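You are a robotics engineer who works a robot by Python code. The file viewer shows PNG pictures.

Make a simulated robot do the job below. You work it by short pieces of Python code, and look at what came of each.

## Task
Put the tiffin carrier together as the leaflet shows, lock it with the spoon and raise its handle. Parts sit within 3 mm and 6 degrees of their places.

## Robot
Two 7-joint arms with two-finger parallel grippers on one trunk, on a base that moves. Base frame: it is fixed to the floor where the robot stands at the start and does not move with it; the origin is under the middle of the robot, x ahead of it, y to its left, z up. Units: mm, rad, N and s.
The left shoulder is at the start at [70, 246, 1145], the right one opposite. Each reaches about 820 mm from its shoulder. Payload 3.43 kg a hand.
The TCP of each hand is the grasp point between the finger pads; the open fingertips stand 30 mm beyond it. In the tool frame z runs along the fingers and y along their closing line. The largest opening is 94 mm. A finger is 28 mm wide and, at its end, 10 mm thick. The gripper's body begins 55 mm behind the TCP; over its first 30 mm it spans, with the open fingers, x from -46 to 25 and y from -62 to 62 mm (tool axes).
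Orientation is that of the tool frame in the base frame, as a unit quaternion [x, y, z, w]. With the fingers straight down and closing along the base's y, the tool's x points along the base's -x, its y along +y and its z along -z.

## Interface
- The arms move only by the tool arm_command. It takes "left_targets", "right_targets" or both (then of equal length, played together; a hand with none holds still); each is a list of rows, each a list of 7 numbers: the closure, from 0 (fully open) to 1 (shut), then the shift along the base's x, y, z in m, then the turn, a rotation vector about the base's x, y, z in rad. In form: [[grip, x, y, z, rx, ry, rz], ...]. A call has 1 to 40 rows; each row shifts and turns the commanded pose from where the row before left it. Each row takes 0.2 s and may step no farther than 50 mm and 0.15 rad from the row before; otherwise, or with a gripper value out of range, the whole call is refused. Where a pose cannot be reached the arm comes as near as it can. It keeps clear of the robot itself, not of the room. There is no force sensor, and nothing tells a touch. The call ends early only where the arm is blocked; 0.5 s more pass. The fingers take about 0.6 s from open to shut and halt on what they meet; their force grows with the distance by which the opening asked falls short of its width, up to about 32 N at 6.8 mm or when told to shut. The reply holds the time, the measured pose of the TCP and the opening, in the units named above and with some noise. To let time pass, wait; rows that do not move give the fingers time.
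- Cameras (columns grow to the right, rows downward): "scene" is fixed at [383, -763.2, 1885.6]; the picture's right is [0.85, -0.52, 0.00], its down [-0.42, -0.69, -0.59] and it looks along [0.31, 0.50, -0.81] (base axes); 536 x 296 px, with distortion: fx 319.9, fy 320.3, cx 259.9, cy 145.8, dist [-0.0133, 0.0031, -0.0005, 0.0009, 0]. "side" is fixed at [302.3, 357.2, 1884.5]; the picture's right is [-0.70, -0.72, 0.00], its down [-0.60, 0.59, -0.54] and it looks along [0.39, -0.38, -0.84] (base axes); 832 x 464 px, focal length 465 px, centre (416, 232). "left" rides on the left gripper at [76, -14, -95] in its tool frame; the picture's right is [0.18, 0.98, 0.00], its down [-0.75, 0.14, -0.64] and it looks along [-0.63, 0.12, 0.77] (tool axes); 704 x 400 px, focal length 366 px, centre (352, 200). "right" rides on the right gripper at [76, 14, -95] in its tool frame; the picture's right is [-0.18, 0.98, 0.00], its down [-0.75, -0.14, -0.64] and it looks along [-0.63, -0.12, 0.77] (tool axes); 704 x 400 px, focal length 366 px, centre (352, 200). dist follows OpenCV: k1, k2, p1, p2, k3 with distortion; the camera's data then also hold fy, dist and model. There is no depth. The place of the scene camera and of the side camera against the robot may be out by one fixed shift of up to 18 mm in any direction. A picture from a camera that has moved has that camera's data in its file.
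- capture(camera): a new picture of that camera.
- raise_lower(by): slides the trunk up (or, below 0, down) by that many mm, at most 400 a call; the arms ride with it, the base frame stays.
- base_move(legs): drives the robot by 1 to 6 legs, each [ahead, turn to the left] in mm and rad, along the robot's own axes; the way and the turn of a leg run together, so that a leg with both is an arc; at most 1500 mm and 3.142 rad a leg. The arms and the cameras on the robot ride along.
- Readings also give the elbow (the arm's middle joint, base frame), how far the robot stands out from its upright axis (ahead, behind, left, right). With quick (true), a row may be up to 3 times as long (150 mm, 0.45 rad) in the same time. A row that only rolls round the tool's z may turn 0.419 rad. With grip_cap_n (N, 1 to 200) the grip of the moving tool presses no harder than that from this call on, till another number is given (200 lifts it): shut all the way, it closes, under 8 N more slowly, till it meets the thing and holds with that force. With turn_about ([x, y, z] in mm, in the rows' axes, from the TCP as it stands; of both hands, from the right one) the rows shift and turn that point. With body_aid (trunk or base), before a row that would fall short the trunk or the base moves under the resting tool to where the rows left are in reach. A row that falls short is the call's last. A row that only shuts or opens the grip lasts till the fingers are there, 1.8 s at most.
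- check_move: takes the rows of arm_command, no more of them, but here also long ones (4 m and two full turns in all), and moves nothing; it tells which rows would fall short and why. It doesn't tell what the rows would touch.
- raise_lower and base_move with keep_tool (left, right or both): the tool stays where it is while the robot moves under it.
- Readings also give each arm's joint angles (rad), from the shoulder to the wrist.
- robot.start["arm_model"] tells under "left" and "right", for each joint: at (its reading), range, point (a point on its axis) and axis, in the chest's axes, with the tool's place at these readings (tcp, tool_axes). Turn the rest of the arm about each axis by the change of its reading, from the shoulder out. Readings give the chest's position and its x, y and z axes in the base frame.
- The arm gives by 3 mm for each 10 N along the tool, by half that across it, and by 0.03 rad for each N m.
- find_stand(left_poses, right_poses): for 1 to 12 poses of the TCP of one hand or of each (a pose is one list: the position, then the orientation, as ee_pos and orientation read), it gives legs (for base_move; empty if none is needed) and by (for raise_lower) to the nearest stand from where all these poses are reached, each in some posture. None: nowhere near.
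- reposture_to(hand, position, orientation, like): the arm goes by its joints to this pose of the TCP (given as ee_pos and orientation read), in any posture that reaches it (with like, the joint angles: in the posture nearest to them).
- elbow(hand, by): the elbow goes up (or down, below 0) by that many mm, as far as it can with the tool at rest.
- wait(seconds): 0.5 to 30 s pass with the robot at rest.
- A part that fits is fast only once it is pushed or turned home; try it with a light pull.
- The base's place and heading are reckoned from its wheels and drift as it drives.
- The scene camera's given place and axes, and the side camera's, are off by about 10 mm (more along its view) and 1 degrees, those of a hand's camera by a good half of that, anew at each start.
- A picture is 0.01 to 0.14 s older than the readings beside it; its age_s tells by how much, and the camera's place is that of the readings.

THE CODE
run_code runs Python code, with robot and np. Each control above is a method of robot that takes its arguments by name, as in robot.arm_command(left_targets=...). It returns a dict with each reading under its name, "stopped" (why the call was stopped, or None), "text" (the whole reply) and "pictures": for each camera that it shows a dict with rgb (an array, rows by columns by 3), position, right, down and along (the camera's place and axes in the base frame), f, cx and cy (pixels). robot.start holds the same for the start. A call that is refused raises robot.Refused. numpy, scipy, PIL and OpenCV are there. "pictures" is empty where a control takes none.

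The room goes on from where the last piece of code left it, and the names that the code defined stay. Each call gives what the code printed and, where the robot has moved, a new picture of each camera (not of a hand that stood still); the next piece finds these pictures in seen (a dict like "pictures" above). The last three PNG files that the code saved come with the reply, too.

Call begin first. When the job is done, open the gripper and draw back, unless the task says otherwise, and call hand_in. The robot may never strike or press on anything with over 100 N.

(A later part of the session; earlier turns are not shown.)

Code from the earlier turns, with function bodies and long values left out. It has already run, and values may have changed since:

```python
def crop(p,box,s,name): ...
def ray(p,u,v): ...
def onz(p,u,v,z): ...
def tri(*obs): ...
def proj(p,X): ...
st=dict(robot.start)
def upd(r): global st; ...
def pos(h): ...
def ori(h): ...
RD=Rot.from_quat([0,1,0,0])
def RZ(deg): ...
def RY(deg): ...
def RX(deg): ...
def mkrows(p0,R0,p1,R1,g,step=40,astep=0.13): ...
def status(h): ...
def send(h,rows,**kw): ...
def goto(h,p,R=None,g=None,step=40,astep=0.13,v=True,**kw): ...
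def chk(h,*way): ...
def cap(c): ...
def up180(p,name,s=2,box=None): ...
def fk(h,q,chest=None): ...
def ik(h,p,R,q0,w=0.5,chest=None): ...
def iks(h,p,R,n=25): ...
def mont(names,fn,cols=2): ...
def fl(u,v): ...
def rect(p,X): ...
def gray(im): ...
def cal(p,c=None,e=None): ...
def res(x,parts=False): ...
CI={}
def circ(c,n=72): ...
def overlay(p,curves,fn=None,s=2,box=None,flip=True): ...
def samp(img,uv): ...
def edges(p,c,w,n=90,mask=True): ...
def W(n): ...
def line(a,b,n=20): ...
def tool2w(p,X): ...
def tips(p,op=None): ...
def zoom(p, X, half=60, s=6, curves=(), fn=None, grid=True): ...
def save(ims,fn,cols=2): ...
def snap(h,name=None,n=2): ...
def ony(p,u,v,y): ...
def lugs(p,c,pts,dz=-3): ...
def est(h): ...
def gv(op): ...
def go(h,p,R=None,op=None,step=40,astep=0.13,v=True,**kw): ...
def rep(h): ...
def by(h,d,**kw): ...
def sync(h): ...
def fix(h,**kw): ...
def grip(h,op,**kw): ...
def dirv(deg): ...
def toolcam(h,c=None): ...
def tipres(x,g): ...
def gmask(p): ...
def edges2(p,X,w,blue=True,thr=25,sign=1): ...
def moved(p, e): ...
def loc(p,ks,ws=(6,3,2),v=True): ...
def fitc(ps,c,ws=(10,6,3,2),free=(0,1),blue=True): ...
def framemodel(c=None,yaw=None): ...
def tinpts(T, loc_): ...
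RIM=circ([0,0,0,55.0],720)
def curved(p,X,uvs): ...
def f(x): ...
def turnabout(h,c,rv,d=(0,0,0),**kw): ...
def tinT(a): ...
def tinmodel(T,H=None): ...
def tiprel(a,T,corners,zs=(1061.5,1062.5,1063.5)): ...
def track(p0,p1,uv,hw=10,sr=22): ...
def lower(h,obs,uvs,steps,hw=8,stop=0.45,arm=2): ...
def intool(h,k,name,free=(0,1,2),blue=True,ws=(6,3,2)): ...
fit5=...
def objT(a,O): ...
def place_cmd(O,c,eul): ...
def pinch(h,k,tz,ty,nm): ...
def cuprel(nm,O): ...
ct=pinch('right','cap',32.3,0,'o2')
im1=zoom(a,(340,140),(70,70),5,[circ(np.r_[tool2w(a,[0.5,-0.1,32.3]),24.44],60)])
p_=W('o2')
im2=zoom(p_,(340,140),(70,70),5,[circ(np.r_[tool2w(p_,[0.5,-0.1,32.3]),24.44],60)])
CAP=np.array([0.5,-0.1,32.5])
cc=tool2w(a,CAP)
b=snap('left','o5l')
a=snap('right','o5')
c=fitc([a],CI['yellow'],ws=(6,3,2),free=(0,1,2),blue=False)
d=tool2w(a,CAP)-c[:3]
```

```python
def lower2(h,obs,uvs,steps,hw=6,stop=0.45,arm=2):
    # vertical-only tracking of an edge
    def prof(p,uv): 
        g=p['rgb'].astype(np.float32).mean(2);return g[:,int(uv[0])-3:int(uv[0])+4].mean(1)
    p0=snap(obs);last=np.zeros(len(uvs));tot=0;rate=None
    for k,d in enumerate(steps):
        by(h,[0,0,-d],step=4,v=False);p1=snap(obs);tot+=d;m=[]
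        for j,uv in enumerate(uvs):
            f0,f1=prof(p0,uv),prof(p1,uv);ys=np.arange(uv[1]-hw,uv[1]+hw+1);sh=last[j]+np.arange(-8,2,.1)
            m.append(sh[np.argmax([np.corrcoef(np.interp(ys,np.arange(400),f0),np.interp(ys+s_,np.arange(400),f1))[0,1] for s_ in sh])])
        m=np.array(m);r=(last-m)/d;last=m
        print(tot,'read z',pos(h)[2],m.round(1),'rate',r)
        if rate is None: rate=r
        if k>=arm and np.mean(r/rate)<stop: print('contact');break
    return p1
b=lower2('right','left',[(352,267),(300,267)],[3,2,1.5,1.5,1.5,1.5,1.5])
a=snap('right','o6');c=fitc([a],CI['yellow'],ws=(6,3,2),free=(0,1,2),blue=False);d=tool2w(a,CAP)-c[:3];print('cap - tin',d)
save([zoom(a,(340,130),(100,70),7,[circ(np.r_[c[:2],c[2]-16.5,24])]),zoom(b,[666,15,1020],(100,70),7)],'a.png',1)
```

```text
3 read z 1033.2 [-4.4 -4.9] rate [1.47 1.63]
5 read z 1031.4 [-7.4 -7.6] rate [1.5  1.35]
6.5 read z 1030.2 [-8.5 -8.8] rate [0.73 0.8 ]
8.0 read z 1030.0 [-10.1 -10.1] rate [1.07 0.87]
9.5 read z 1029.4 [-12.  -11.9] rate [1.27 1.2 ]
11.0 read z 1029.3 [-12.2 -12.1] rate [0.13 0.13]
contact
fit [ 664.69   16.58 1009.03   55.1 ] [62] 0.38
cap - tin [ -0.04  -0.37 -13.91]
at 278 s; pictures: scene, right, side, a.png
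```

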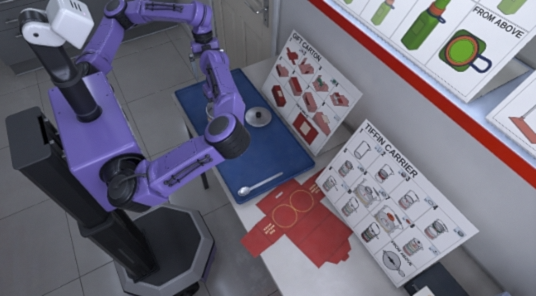

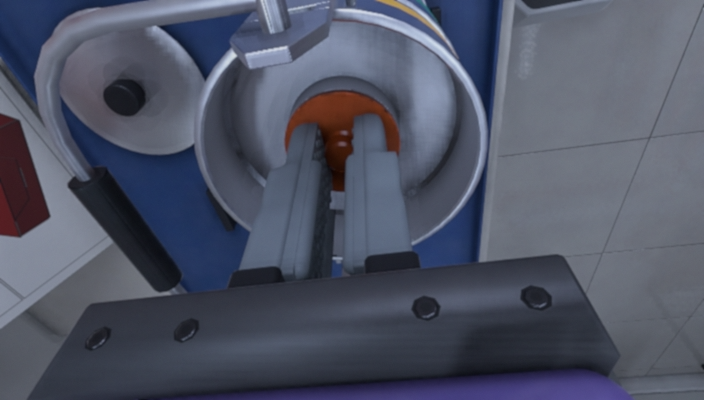

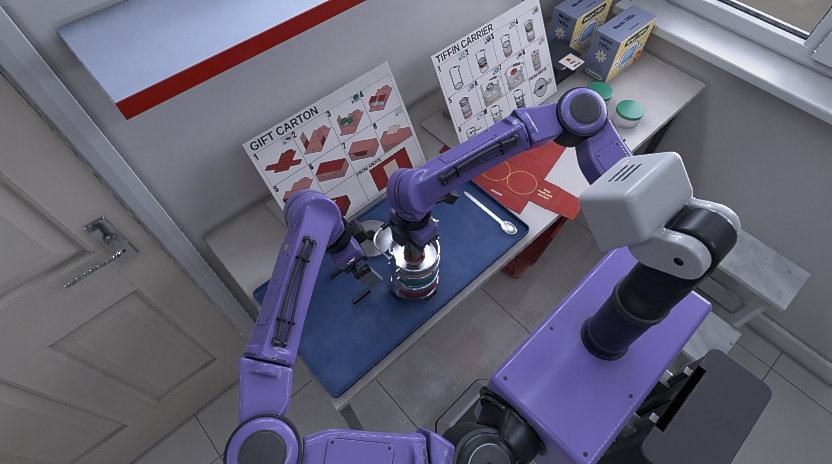

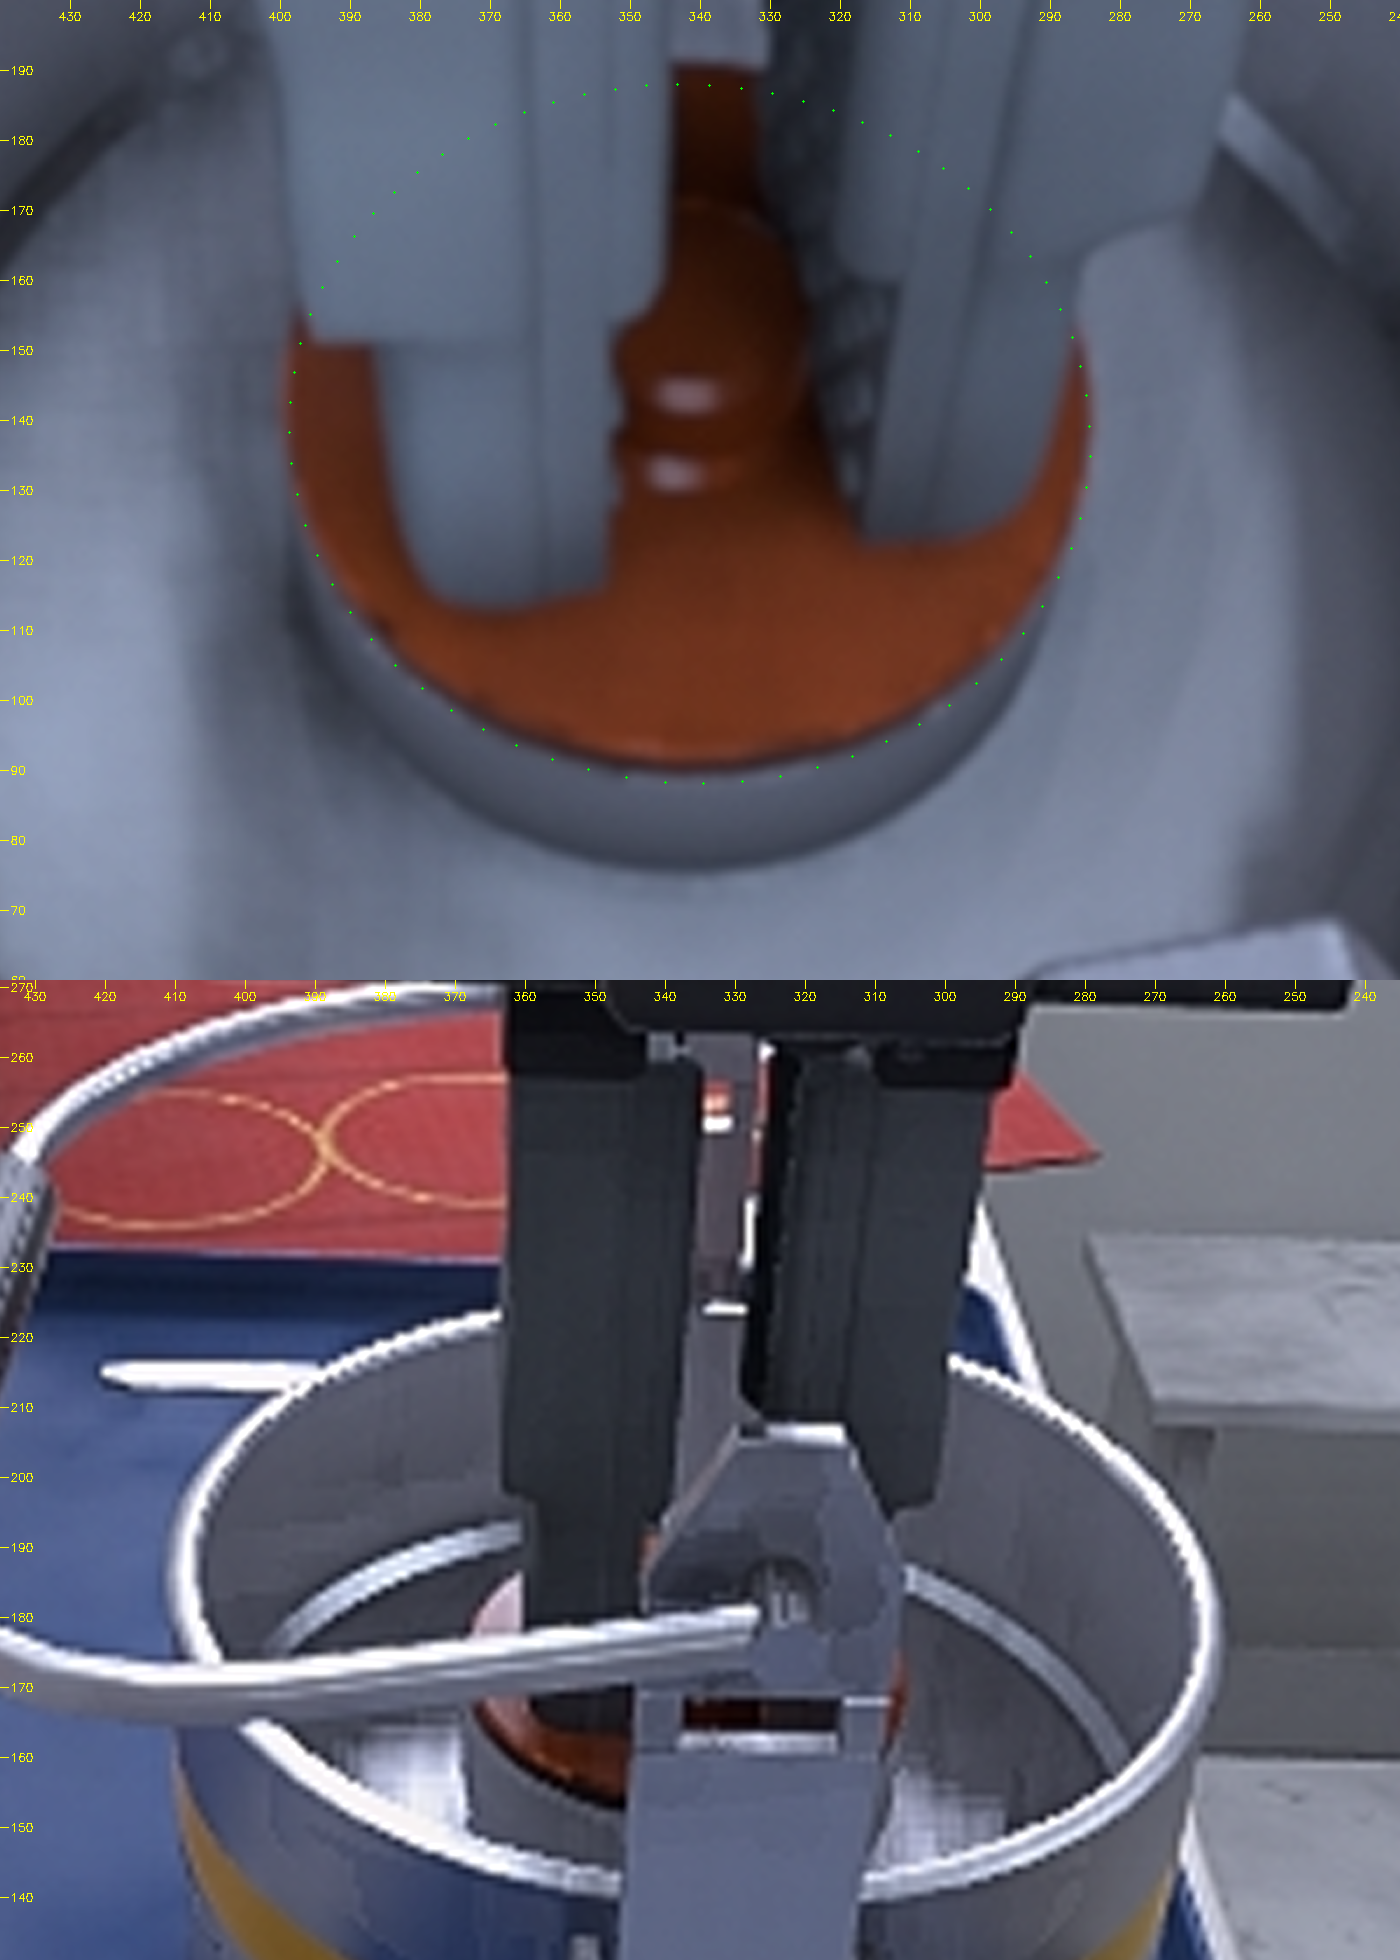

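```python
by('right',[0,0,1.2],v=False)
grip('right',26)
by('right',[0,0,45],step=10,v=False)
by('right',[0,-15,45],step=20)
a=snap('right','o7');c=fitc([a],CI['yellow'],ws=(6,3,2),free=(0,1,2),blue=False)
zoom(a,(340,110),(140,110),5,[circ(c,120),circ(np.r_[c[:2],c[2]-14,24.44])],fn='a.png')
print('handle L end',tri((W('l9'),393.5,186),(W('l10'),408.5,192),(W('o4l'),446.5,202)))
print('handle R end',tri((W('l9'),340,185),(W('l10'),392,217),(W('o4l'),433,242)))
print('knob top',tri((W('l11b'),527.5,60.8),(W('l1'),*fl(1188/2,120+372/2)),(W('o4l'),525,77)))
save([zoom(W('l11b'),CI['lid'][:3],(80,50),8,[circ(CI['lid'])]+[circ([826.2,15.6,z,11],24) for z in (890,)])],'b.png',1)
```

```text
right opening 26.4
right est [ 664.74    1.23 1116.75] err [-2.19  1.9   1.55] read err [-2.33  1.77  1.9 ] rot err [-0.04  0.    0.26] open 25.8 q [2.169, 0.312, 1.365, 1.614, -0.407, -1.881, 0.281] t 281.9
fit [ 664.88   16.07 1008.54   55.1 ] [66] 0.39
handle L end (array([ 739.95,   40.57, 1036.49]), [0.6, 1.4, 1.9])
handle R end (array([ 738.79,  -11.25, 1038.24]), [0.5, 2.1, 1.7])
knob top (array([822.25,  20.73, 892.54]), [0.4, 0.5, 0.7])
at 282 s; pictures: scene, right, side, a.png, b.png
```

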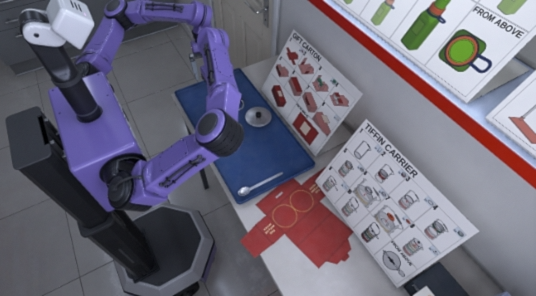

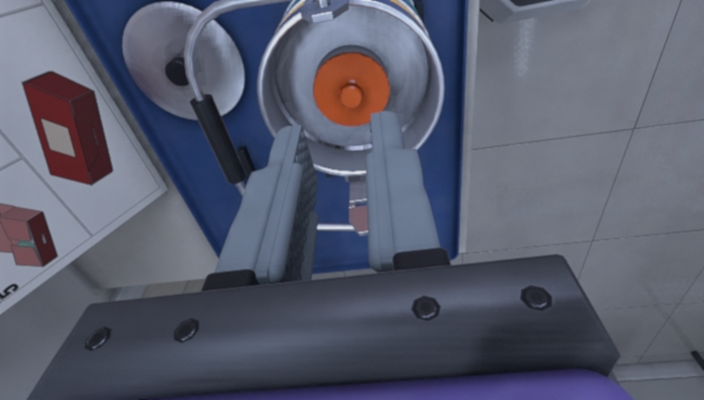

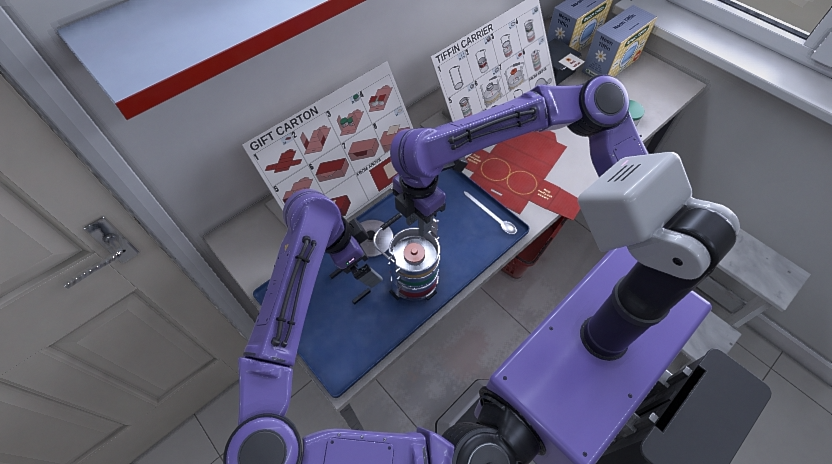

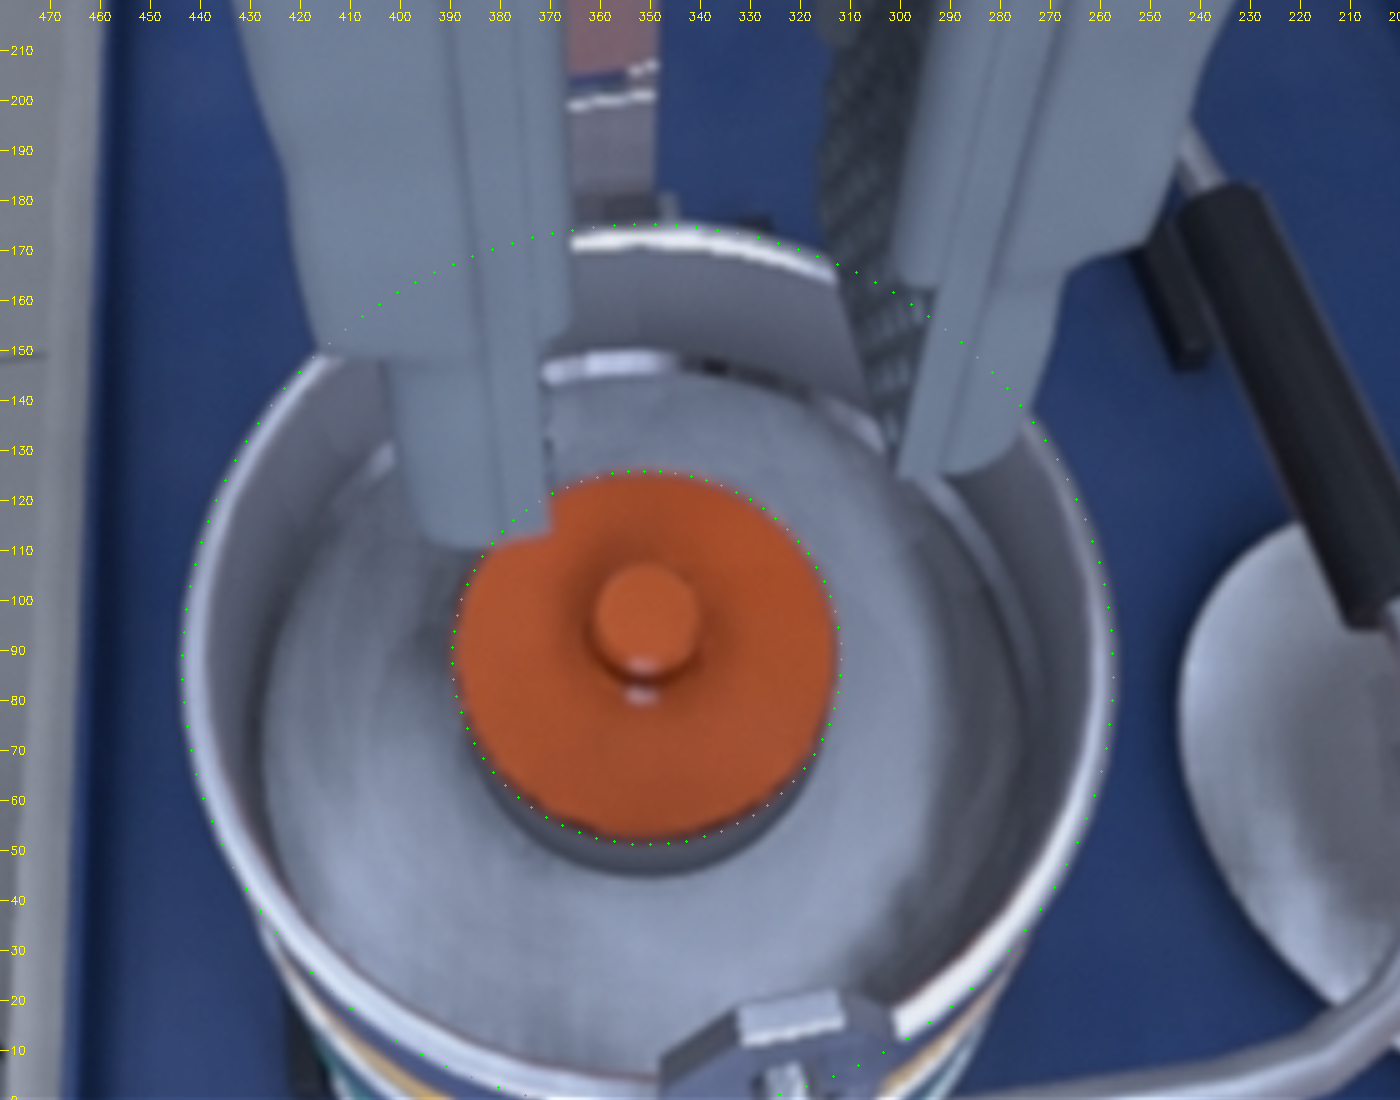

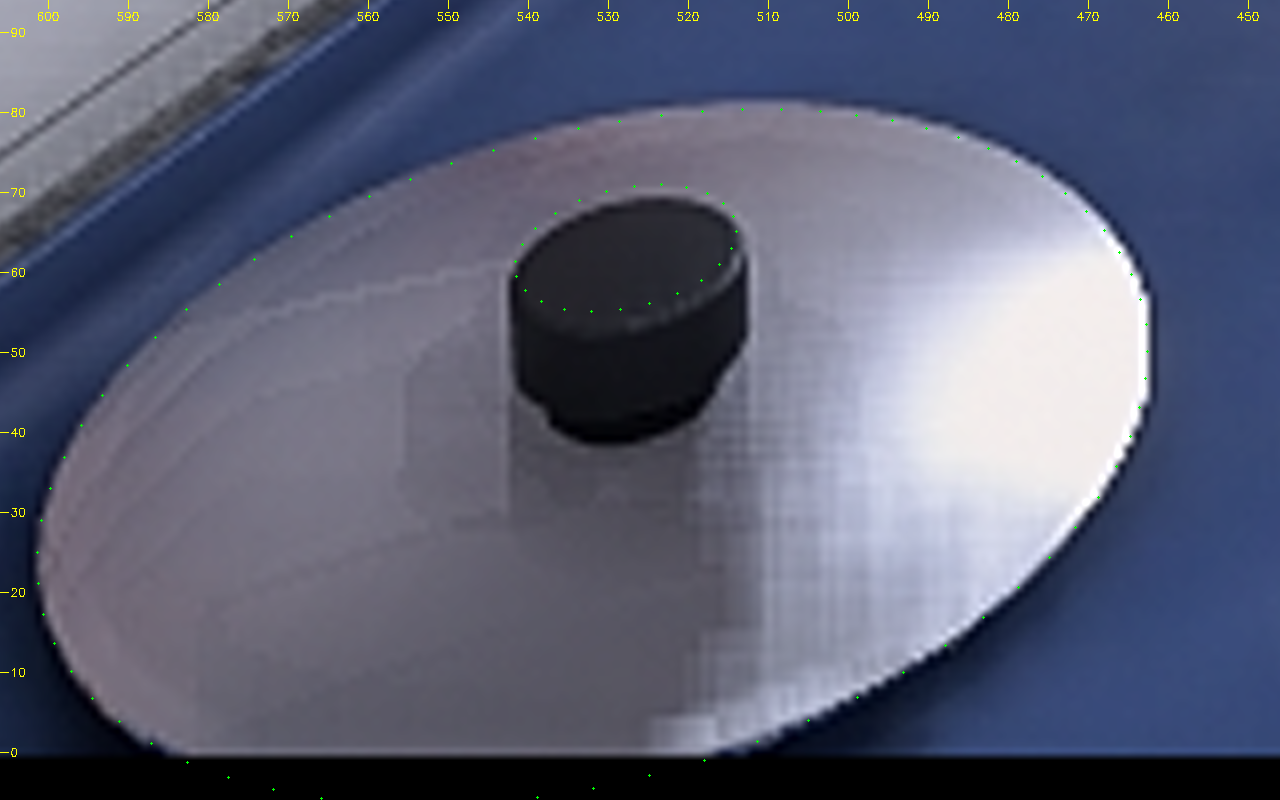

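```python
sync('right')
go('right',[830,10,1125],RZ(89)*RD,op=44,step=30)
by('right',[0,4,-100],step=25)
a,c,ct=intool('right','lid','d0')
b=snap('left','d0l')
zoom(b,(450,150),(140,110),5,fn='a.png');
```

```text
right est [ 829.09    8.6  1123.91] err [-0.91 -1.4  -1.09] read err [-1.2 -1.4 -0.7] rot err [ 0.03 -0.13 -0.16] open 44.0 q [1.958, -0.154, 1.306, 0.52, -0.344, -2.171, -0.124] t 283.8
right est [ 830.52   14.24 1023.71] err [ 0.52  0.24 -1.29] read err [ 0.3 -0.2 -0.7] rot err [ 0.03 -0.18 -0.15] open 44.0 q [1.843, -0.049, 1.257, 0.778, -0.555, -1.871, -0.175] t 285.3
fit [826.1   16.66 869.38  55.33] [72] 0.19
lid in tool [ -2.1    4.94 154.06] world offset [  -4.51    2.23 -154.08]
at 285 s; pictures: scene, right, side, a.png
```

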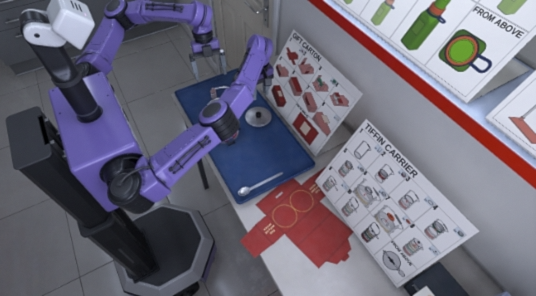

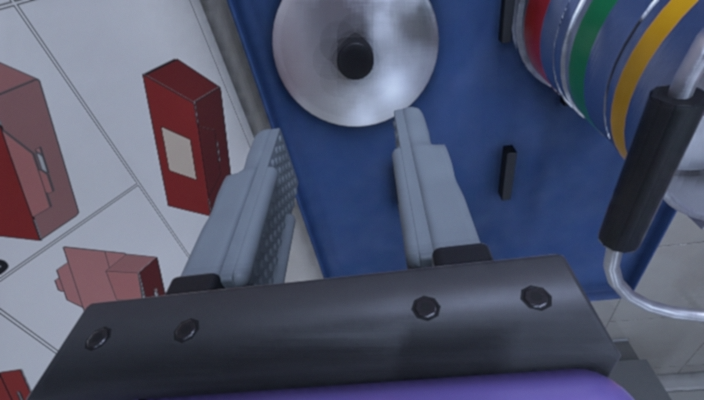

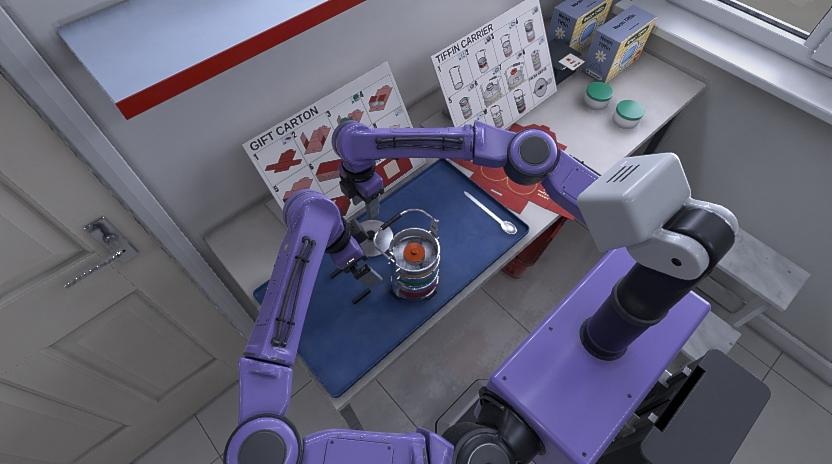

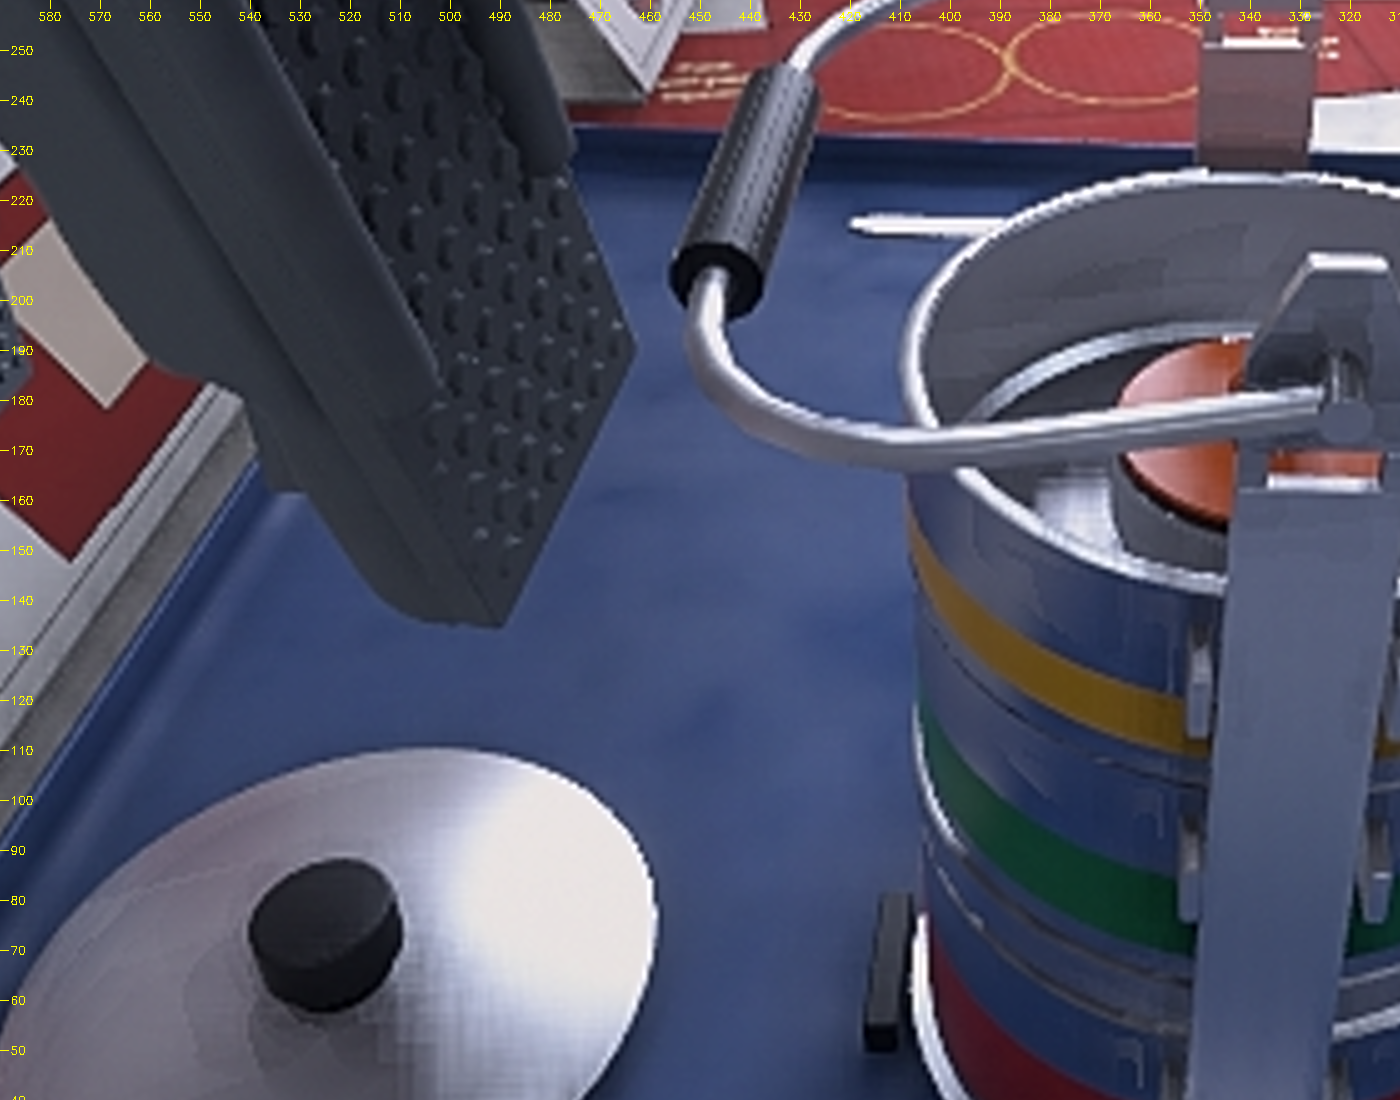

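```python
FP=np.vstack([line([665,-44,1062],[665,-44,1000],5),line([668,75,1062],[668,75,1000],5),line([665,-52,1052],[715,-52,1044],6),line([668,82,1052],[715,82,1044],6),line([739,-25,1043],[739,55,1043],6)])
def clear(h,q):
    p,R,pts=fk(h,q);S=np.vstack([line(pts[3],pts[4],10),line(pts[4],pts[5],20)])
    return np.linalg.norm(S[:,None]-FP[None],axis=2).min(),pts[3:6]
q=np.array(st['right_joint angles']);print(clear('right',q))
for z in(980,940,906):
    q,e=ik('right',np.array([826,16,z]),RZ(89)*RD,q);print(z,q,clear('right',q))
by('right',[-4,2,-65],step=20)
print(clear('right',st['right_joint angles']))
a,c,ct=intool('right','lid','d1')
goto_=go('left',[740,170,1110],RZ(-80)*RY(-25)*RD)
b=snap('left','d1l')
```

```text
(np.float64(172.69377004049775), array([[ 573.12, -202.83, 1209.96],
       [ 668.49, -146.56, 1219.3 ],
       [ 830.09,   13.39, 1213.22]]))
980 [ 1.79 -0.03  1.23  0.84 -0.63 -1.77 -0.19] (np.float64(140.2892340942477), array([[ 577.38, -208.5 , 1193.91],
       [ 671.09, -148.79, 1194.  ],
       [ 825.97,   16.05, 1170.  ]]))
940 [ 1.73 -0.03  1.2   0.85 -0.69 -1.68 -0.22] (np.float64(106.9262150845585), array([[ 580.12, -208.18, 1175.56],
       [ 673.46, -148.33, 1168.14],
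       [ 825.96,   16.05, 1130.  ]]))
906 [ 1.67 -0.04  1.18  0.83 -0.74 -1.62 -0.25] (np.float64(79.57953729676645), array([[ 581.25, -205.3 , 1158.55],
       [ 674.48, -146.32, 1145.2 ],
       [ 825.96,   16.05, 1096.  ]]))
right est [825.6   17.32 960.08] err [-0.4   1.32  0.08] read err [-1.1  1.8 -0.6] rot err [ 0.03 -0.23 -0.18] open 44.0 q [1.752, -0.028, 1.229, 0.852, -0.677, -1.724, -0.195] t 286.7
(np.float64(122.20273745357804), array([[ 579.07, -209.25, 1183.16],
       [ 672.34, -148.96, 1179.47],
       [ 825.14,   16.77, 1149.11]]))
fit [826.62  15.87 870.41  55.33] [65] 0.21
lid in tool [ 1.23 -0.39 89.96] world offset [  0.71  -1.24 -89.95]
left est [ 741.04  170.61 1109.93] err [ 1.04  0.61 -0.07] read err [1.5 0.4 1.3] rot err [ 0.08  0.08 -0.24] open 94.0 q [1.957, 0.923, 1.482, 1.698, -0.552, -1.679, -0.103] t 288.0
at 288 s; pictures: scene, right, left, side
```

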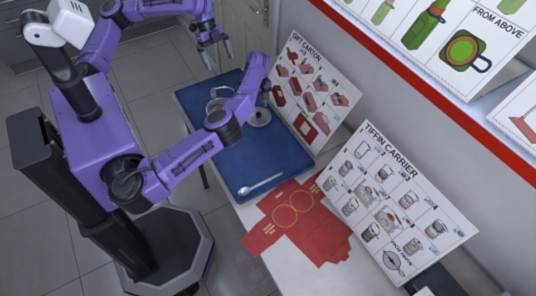

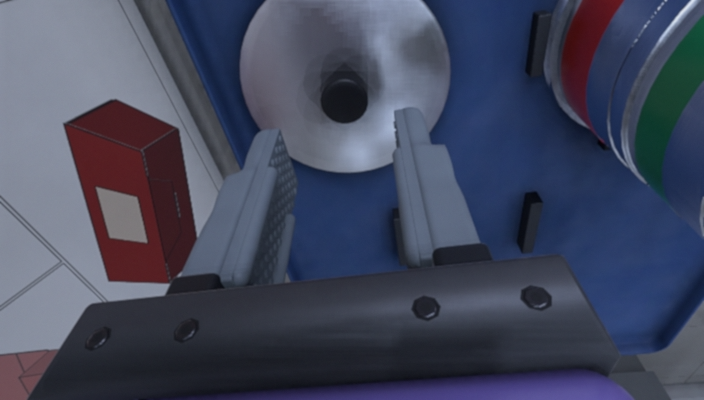

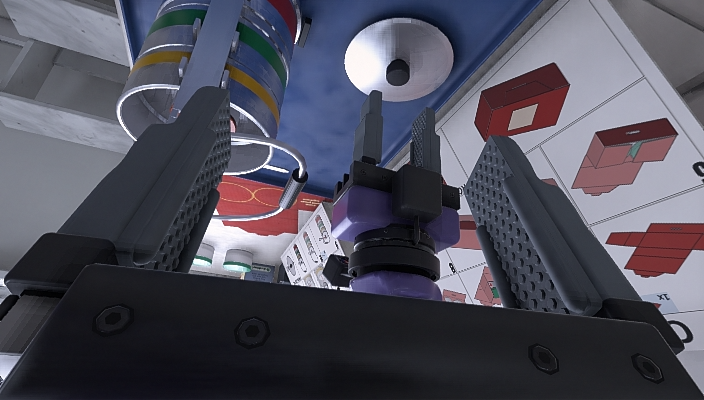

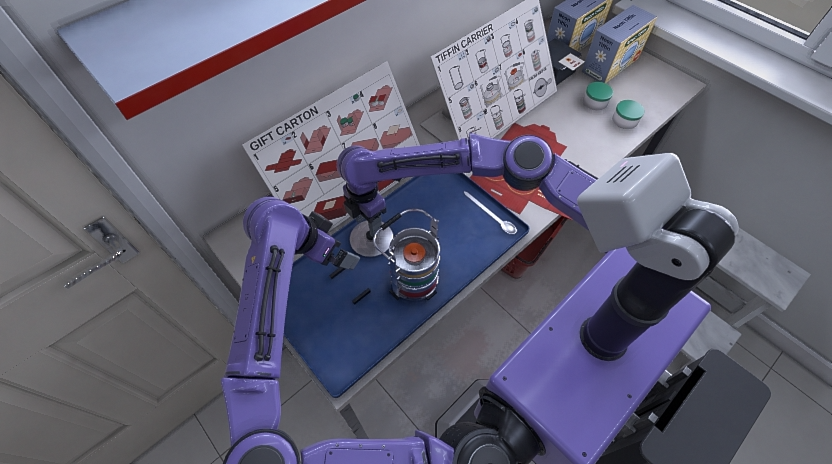

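```python
by('right',[0.7,-1.2,-35],step=15,v=False)
a,c,ct=intool('right','lid','d2')
if np.hypot(*ct[:2])<4:
    ct=pinch('right','lid',37,0,'d3')
    if ct is not None:
        grip('right',0,grip_cap_n=25)
        upd(robot.wait(seconds=.5))
        by('right',[0,0,25],step=10)
        a=snap('right','d4')
        T=fit5(a,np.r_[tool2w(a,[ct[0],0,ct[2]]),0,0,0],r=55.33,ws=(5,3,2))
        zoom(a,(340,140),(175,130),4,[tinpts(T,RIM[::6])],fn='a.png')
```

```text
fit [826.36  15.87 870.05  55.33] [67] 0.21
lid in tool [-0.4   0.53 56.01] world offset [ -0.36   0.43 -56.01]
fit [826.36  15.87 870.05  55.33] [67] 0.21
lid in tool [-0.4   0.53 56.01] world offset [ -0.36   0.42 -56.01]
right est [826.22  16.29 906.16] err [0.05 1.08 0.17] read err [0.32 0.69 0.61] rot err [ 0.04 -0.16 -0.07] open 44.0 q [1.674, -0.044, 1.173, 0.836, -0.74, -1.607, -0.251] t 290.1
fit [825.86  16.71 870.26  55.33] [71] 0.2
lid in tool [-0.24  0.37 35.71] world offset [ -0.24   0.26 -35.71]
right opening 22.6
right est [826.17  14.49 930.22] err [-0.01 -0.72 -0.78] read err [ 0.02 -0.31  0.01] rot err [-0.03 -0.16 -0.18] open 22.6 q [1.702, -0.026, 1.218, 0.85, -0.731, -1.67, -0.22] t 293.6
fit5 [826.31  14.29 894.53  -0.03   0.1    0.  ] 72 0.22 in tool [-0.01 -0.05 35.35]
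at 294 s; pictures: scene, right, side, a.png
```

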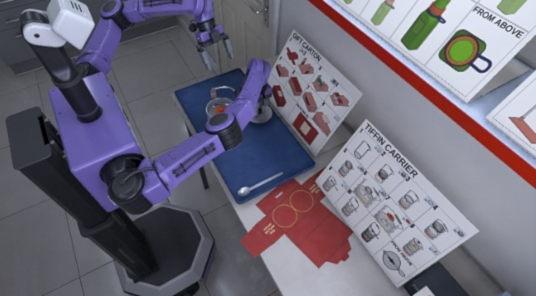

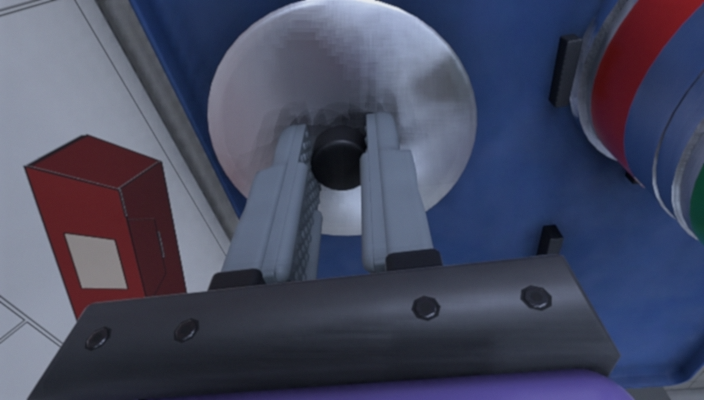

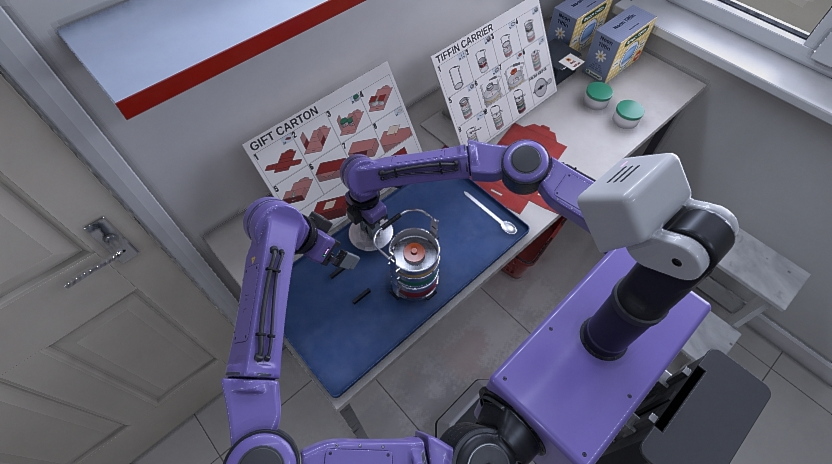

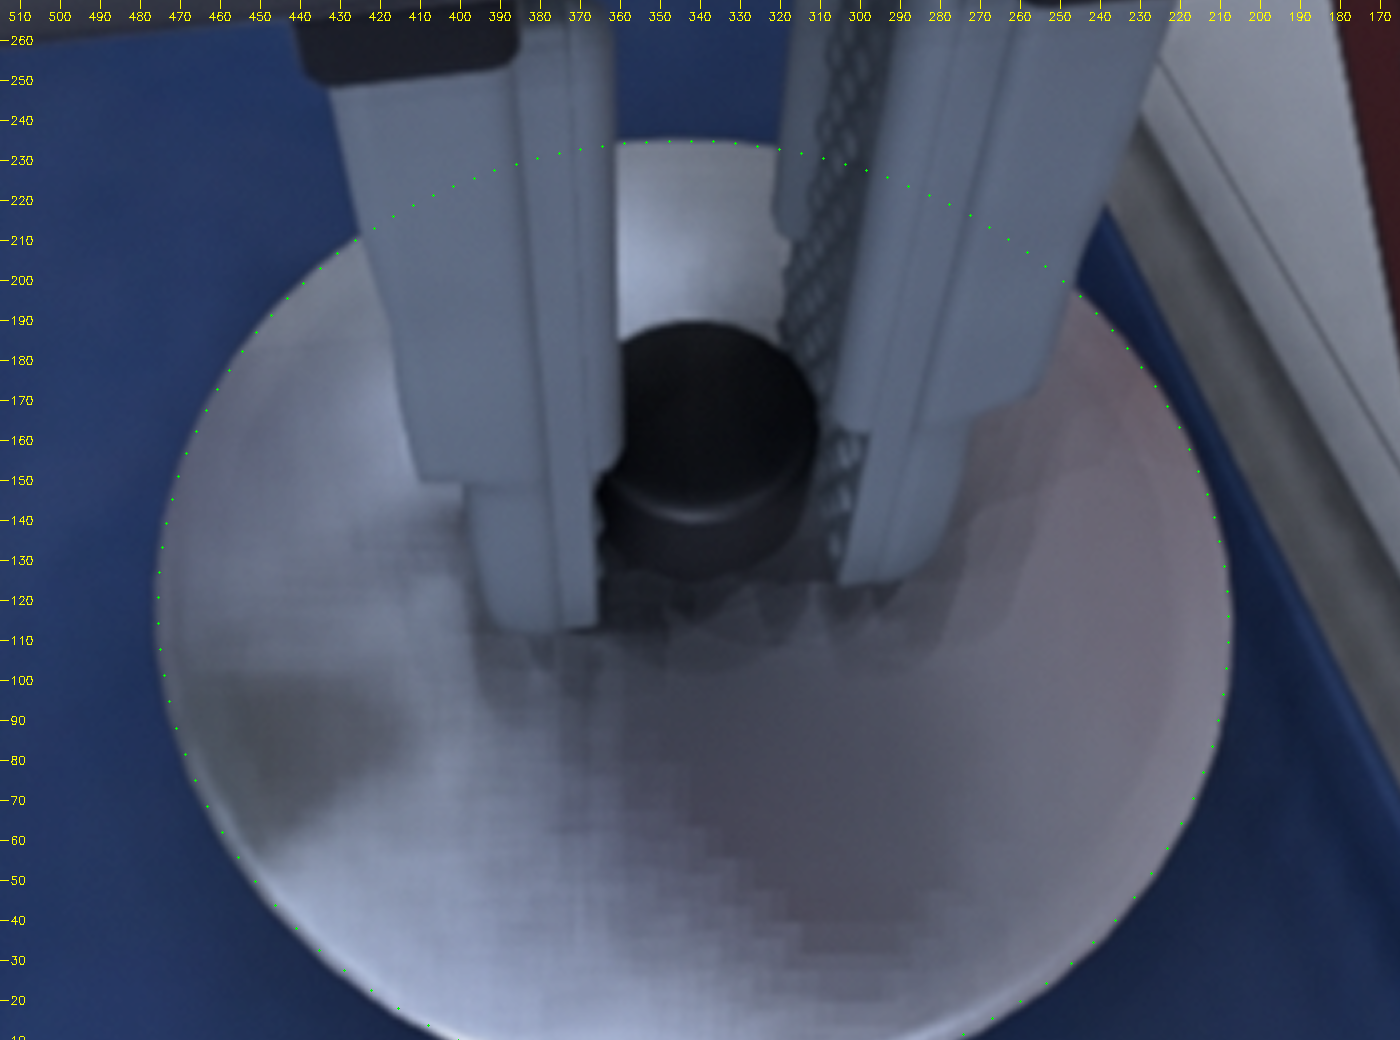

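```python
LID=np.array([0,0,35.35])
go('left',[668,155,1100],RZ(-92)*RY(-27)*RD,v=False)
by('right',[0,0,195],step=30,v=False)
go('right',[666,15,1125],step=30)
def lidrel(nm):
    a=snap('right',nm);b=loc(snap('left',nm+'l'),['base','yellow'],ws=(4,2));cc=tool2w(a,LID);print('lid',cc,'read',pos('right')-a['tcp']);return a,b,cc
a,b,cc=lidrel('d5')
by('right',np.r_[[666,15]-cc[:2],-12],step=8)
a,b,cc=lidrel('d6')
save([zoom(a,(340,130),(175,130),4,framemodel()+[circ(CI['yellow'])]),zoom(b,[666,15,1050],(175,90),4,framemodel()+[circ(np.r_[cc,55.3])])],'a.png',1)
```

```text
right est [ 665.05   14.71 1124.36] err [-0.95 -0.29 -0.64] read err [-0.2 -0.6  0.1] rot err [-0.05 -0.28 -0.2 ] open 22.6 q [2.189, 0.264, 1.365, 1.567, -0.379, -1.885, 0.29] t 298.6
loc [-0.33 -0.69  0.21  0.07 -0.05 -0.03] tcp [ 669.46  157.86 1100.8 ] rot vs cmd [ 0.08  0.14 -0.01] {'base': 12, 'yellow': 58} rms 0.38
lid [ 664.91   14.83 1088.69] read [ 1.08 -0.45  1.06]
right est [ 665.98   14.89 1112.92] err [-1.12 -0.28 -0.08] read err [-1.09  0.23  0.1 ] rot err [-0.04 -0.22 -0.14] open 22.6 q [2.173, 0.265, 1.354, 1.583, -0.408, -1.857, 0.281] t 299.4
loc [-0.2  -0.55  0.12  0.05 -0.04 -0.02] tcp [ 669.39  157.91 1100.69] rot vs cmd [ 0.08  0.14 -0.  ] {'base': 11, 'yellow': 58} rms 0.35
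lid [ 666.1    14.67 1077.49] read [0.03 0.72 0.26]
at 299 s; pictures: scene, right, left, side, a.png
```

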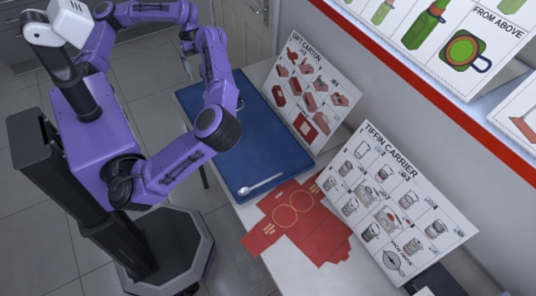

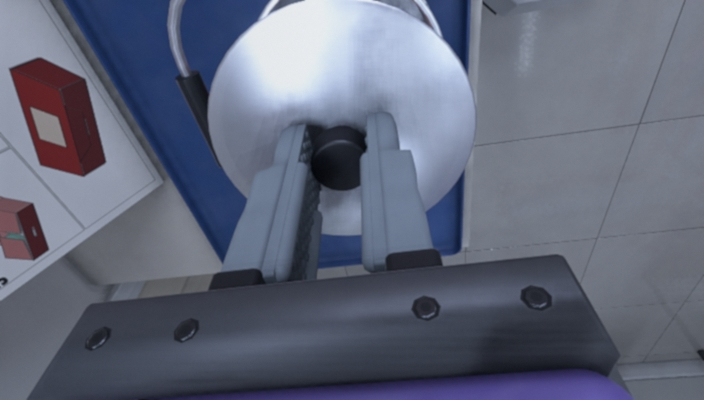

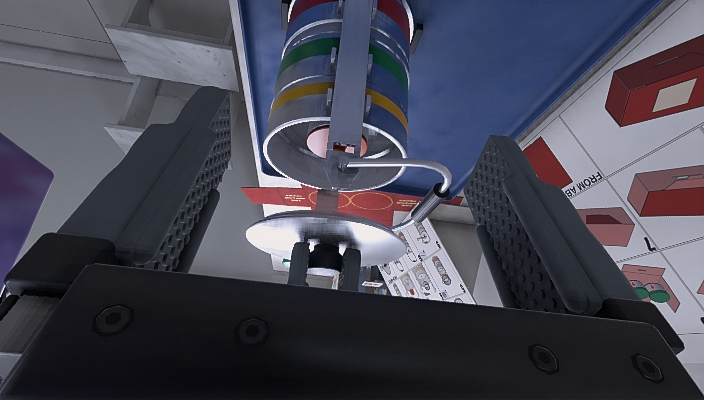

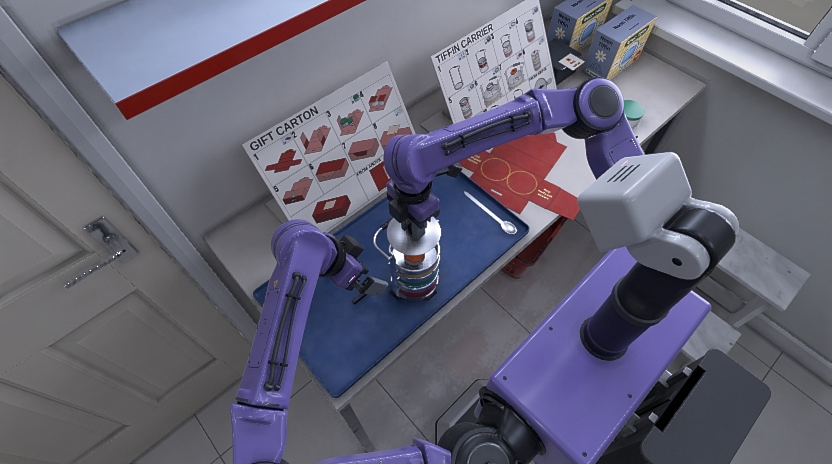

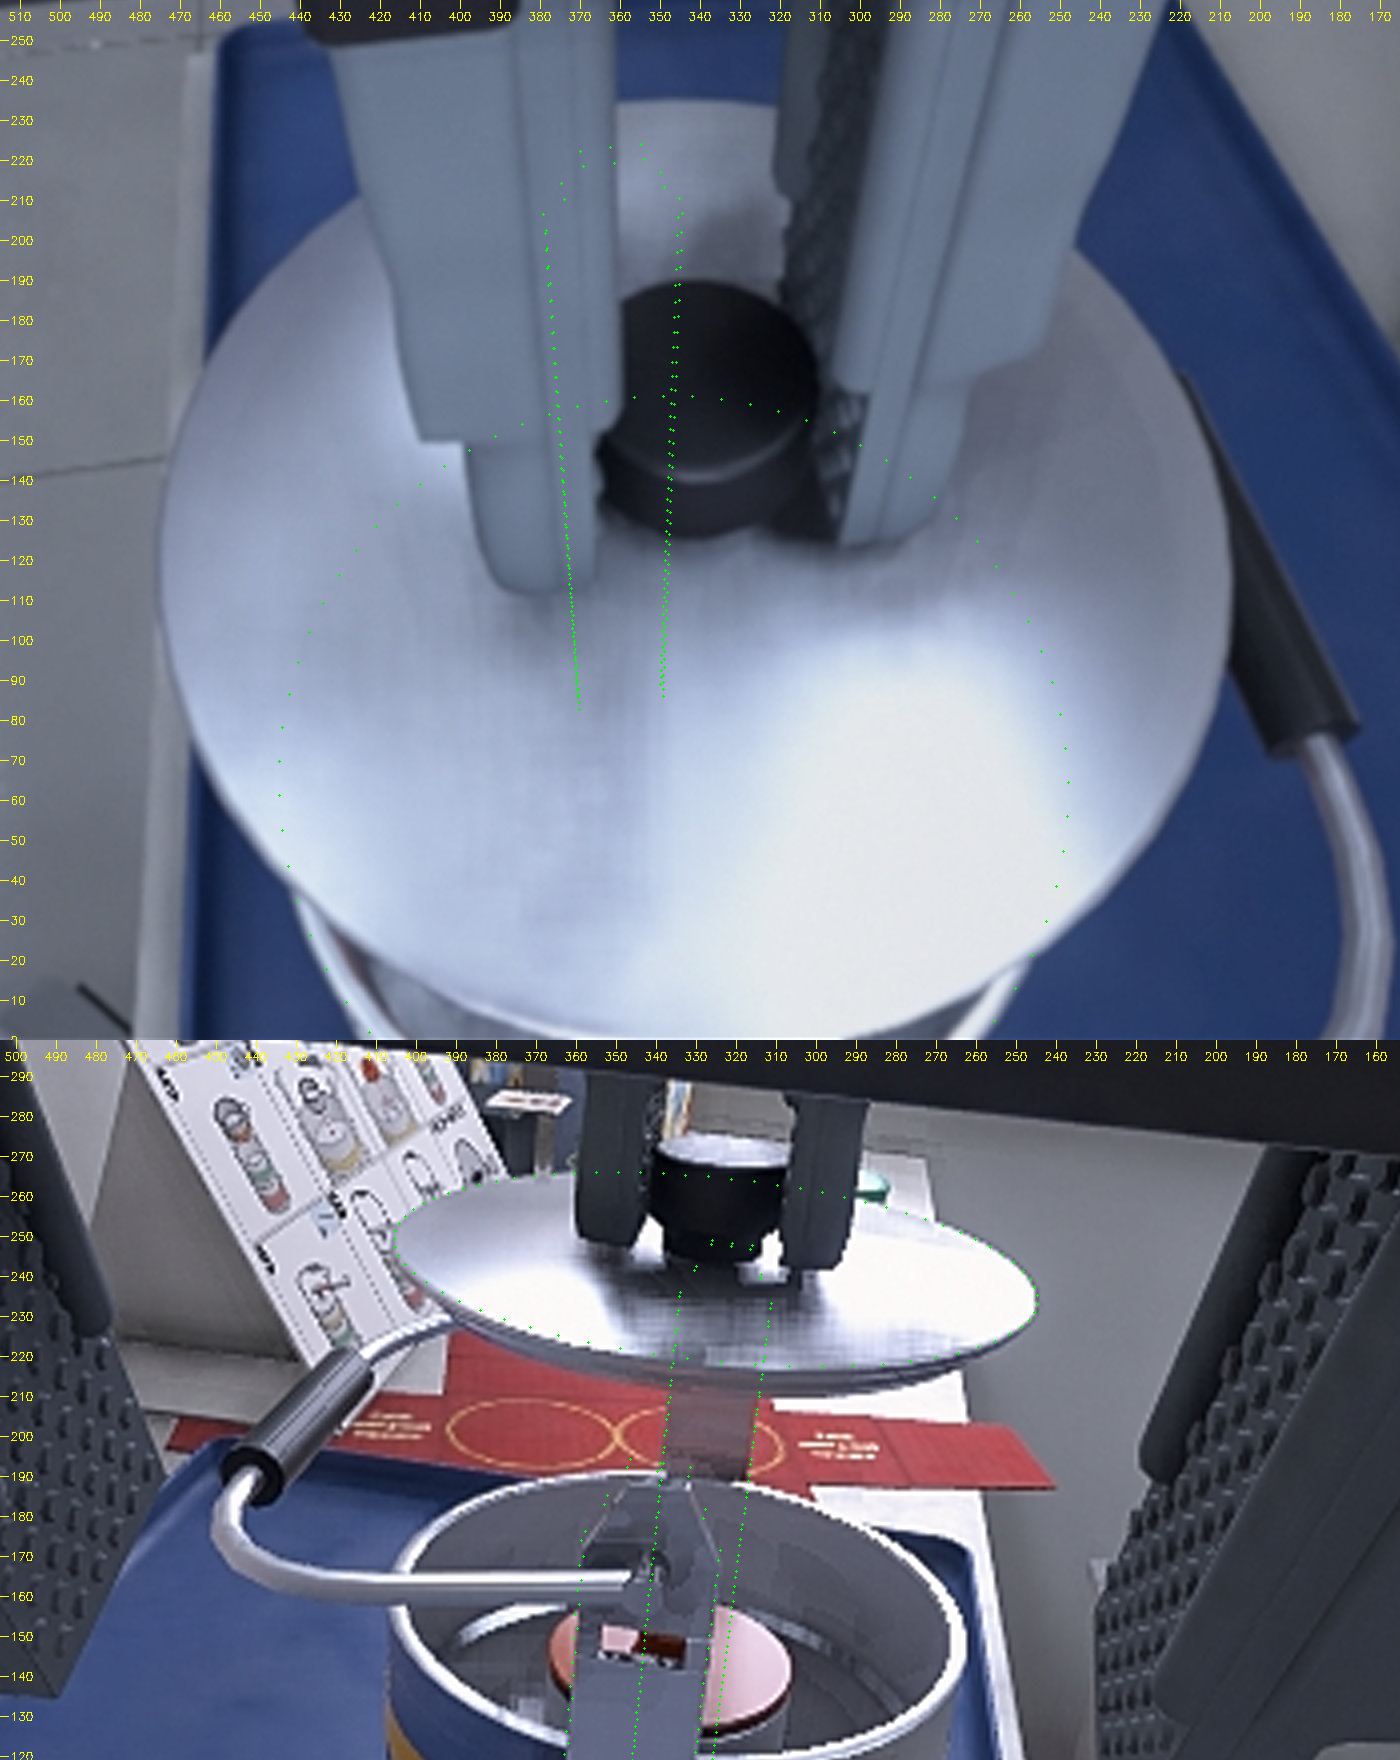

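```python
by('right',[-0.3,0.4,-25],step=5,v=False)
a,b,cc=lidrel('d7')
by('right',[0,0,-30],step=8)
a,b,cc=lidrel('d8')
save([zoom(a,(340,100),(175,100),4,[circ(CI['yellow'],120)]),zoom(b,[666,15,1020],(117,60),6,[circ(CI['yellow']),circ(np.r_[cc,55.3])])],'a.png',1) if False else None
zoom(a,(340,100),(175,100),4,[circ(CI['yellow'],120)],fn='a.png');zoom(b,[666,15,1020],(117,60),6,[circ(CI['yellow']),circ(np.r_[cc,55.3])],fn='b.png');
```

```text
loc [-0.2  -0.36  0.06  0.02 -0.03 -0.02] tcp [ 669.5   158.1  1100.64] rot vs cmd [0.04 0.16 0.  ] {'base': 13, 'yellow': 55} rms 0.34
lid [ 666.6    14.52 1052.77] read [0.56 0.56 0.48]
right est [ 667.21   16.44 1057.64] err [ 0.41  0.86 -0.36] read err [ 1.11 -0.07  0.9 ] rot err [-0.02 -0.3  -0.12] open 22.6 q [2.079, 0.279, 1.323, 1.656, -0.56, -1.738, 0.271] t 302.4
loc [-0.25 -0.47 -0.02  0.02 -0.06 -0.02] tcp [ 669.36  158.18 1100.58] rot vs cmd [0.03 0.13 0.  ] {'base': 12, 'yellow': 25} rms 0.52
lid [ 667.11   16.84 1021.76] read [ 0.99 -1.34  1.79]
at 302 s; pictures: scene, right, side, a.png, b.png
```

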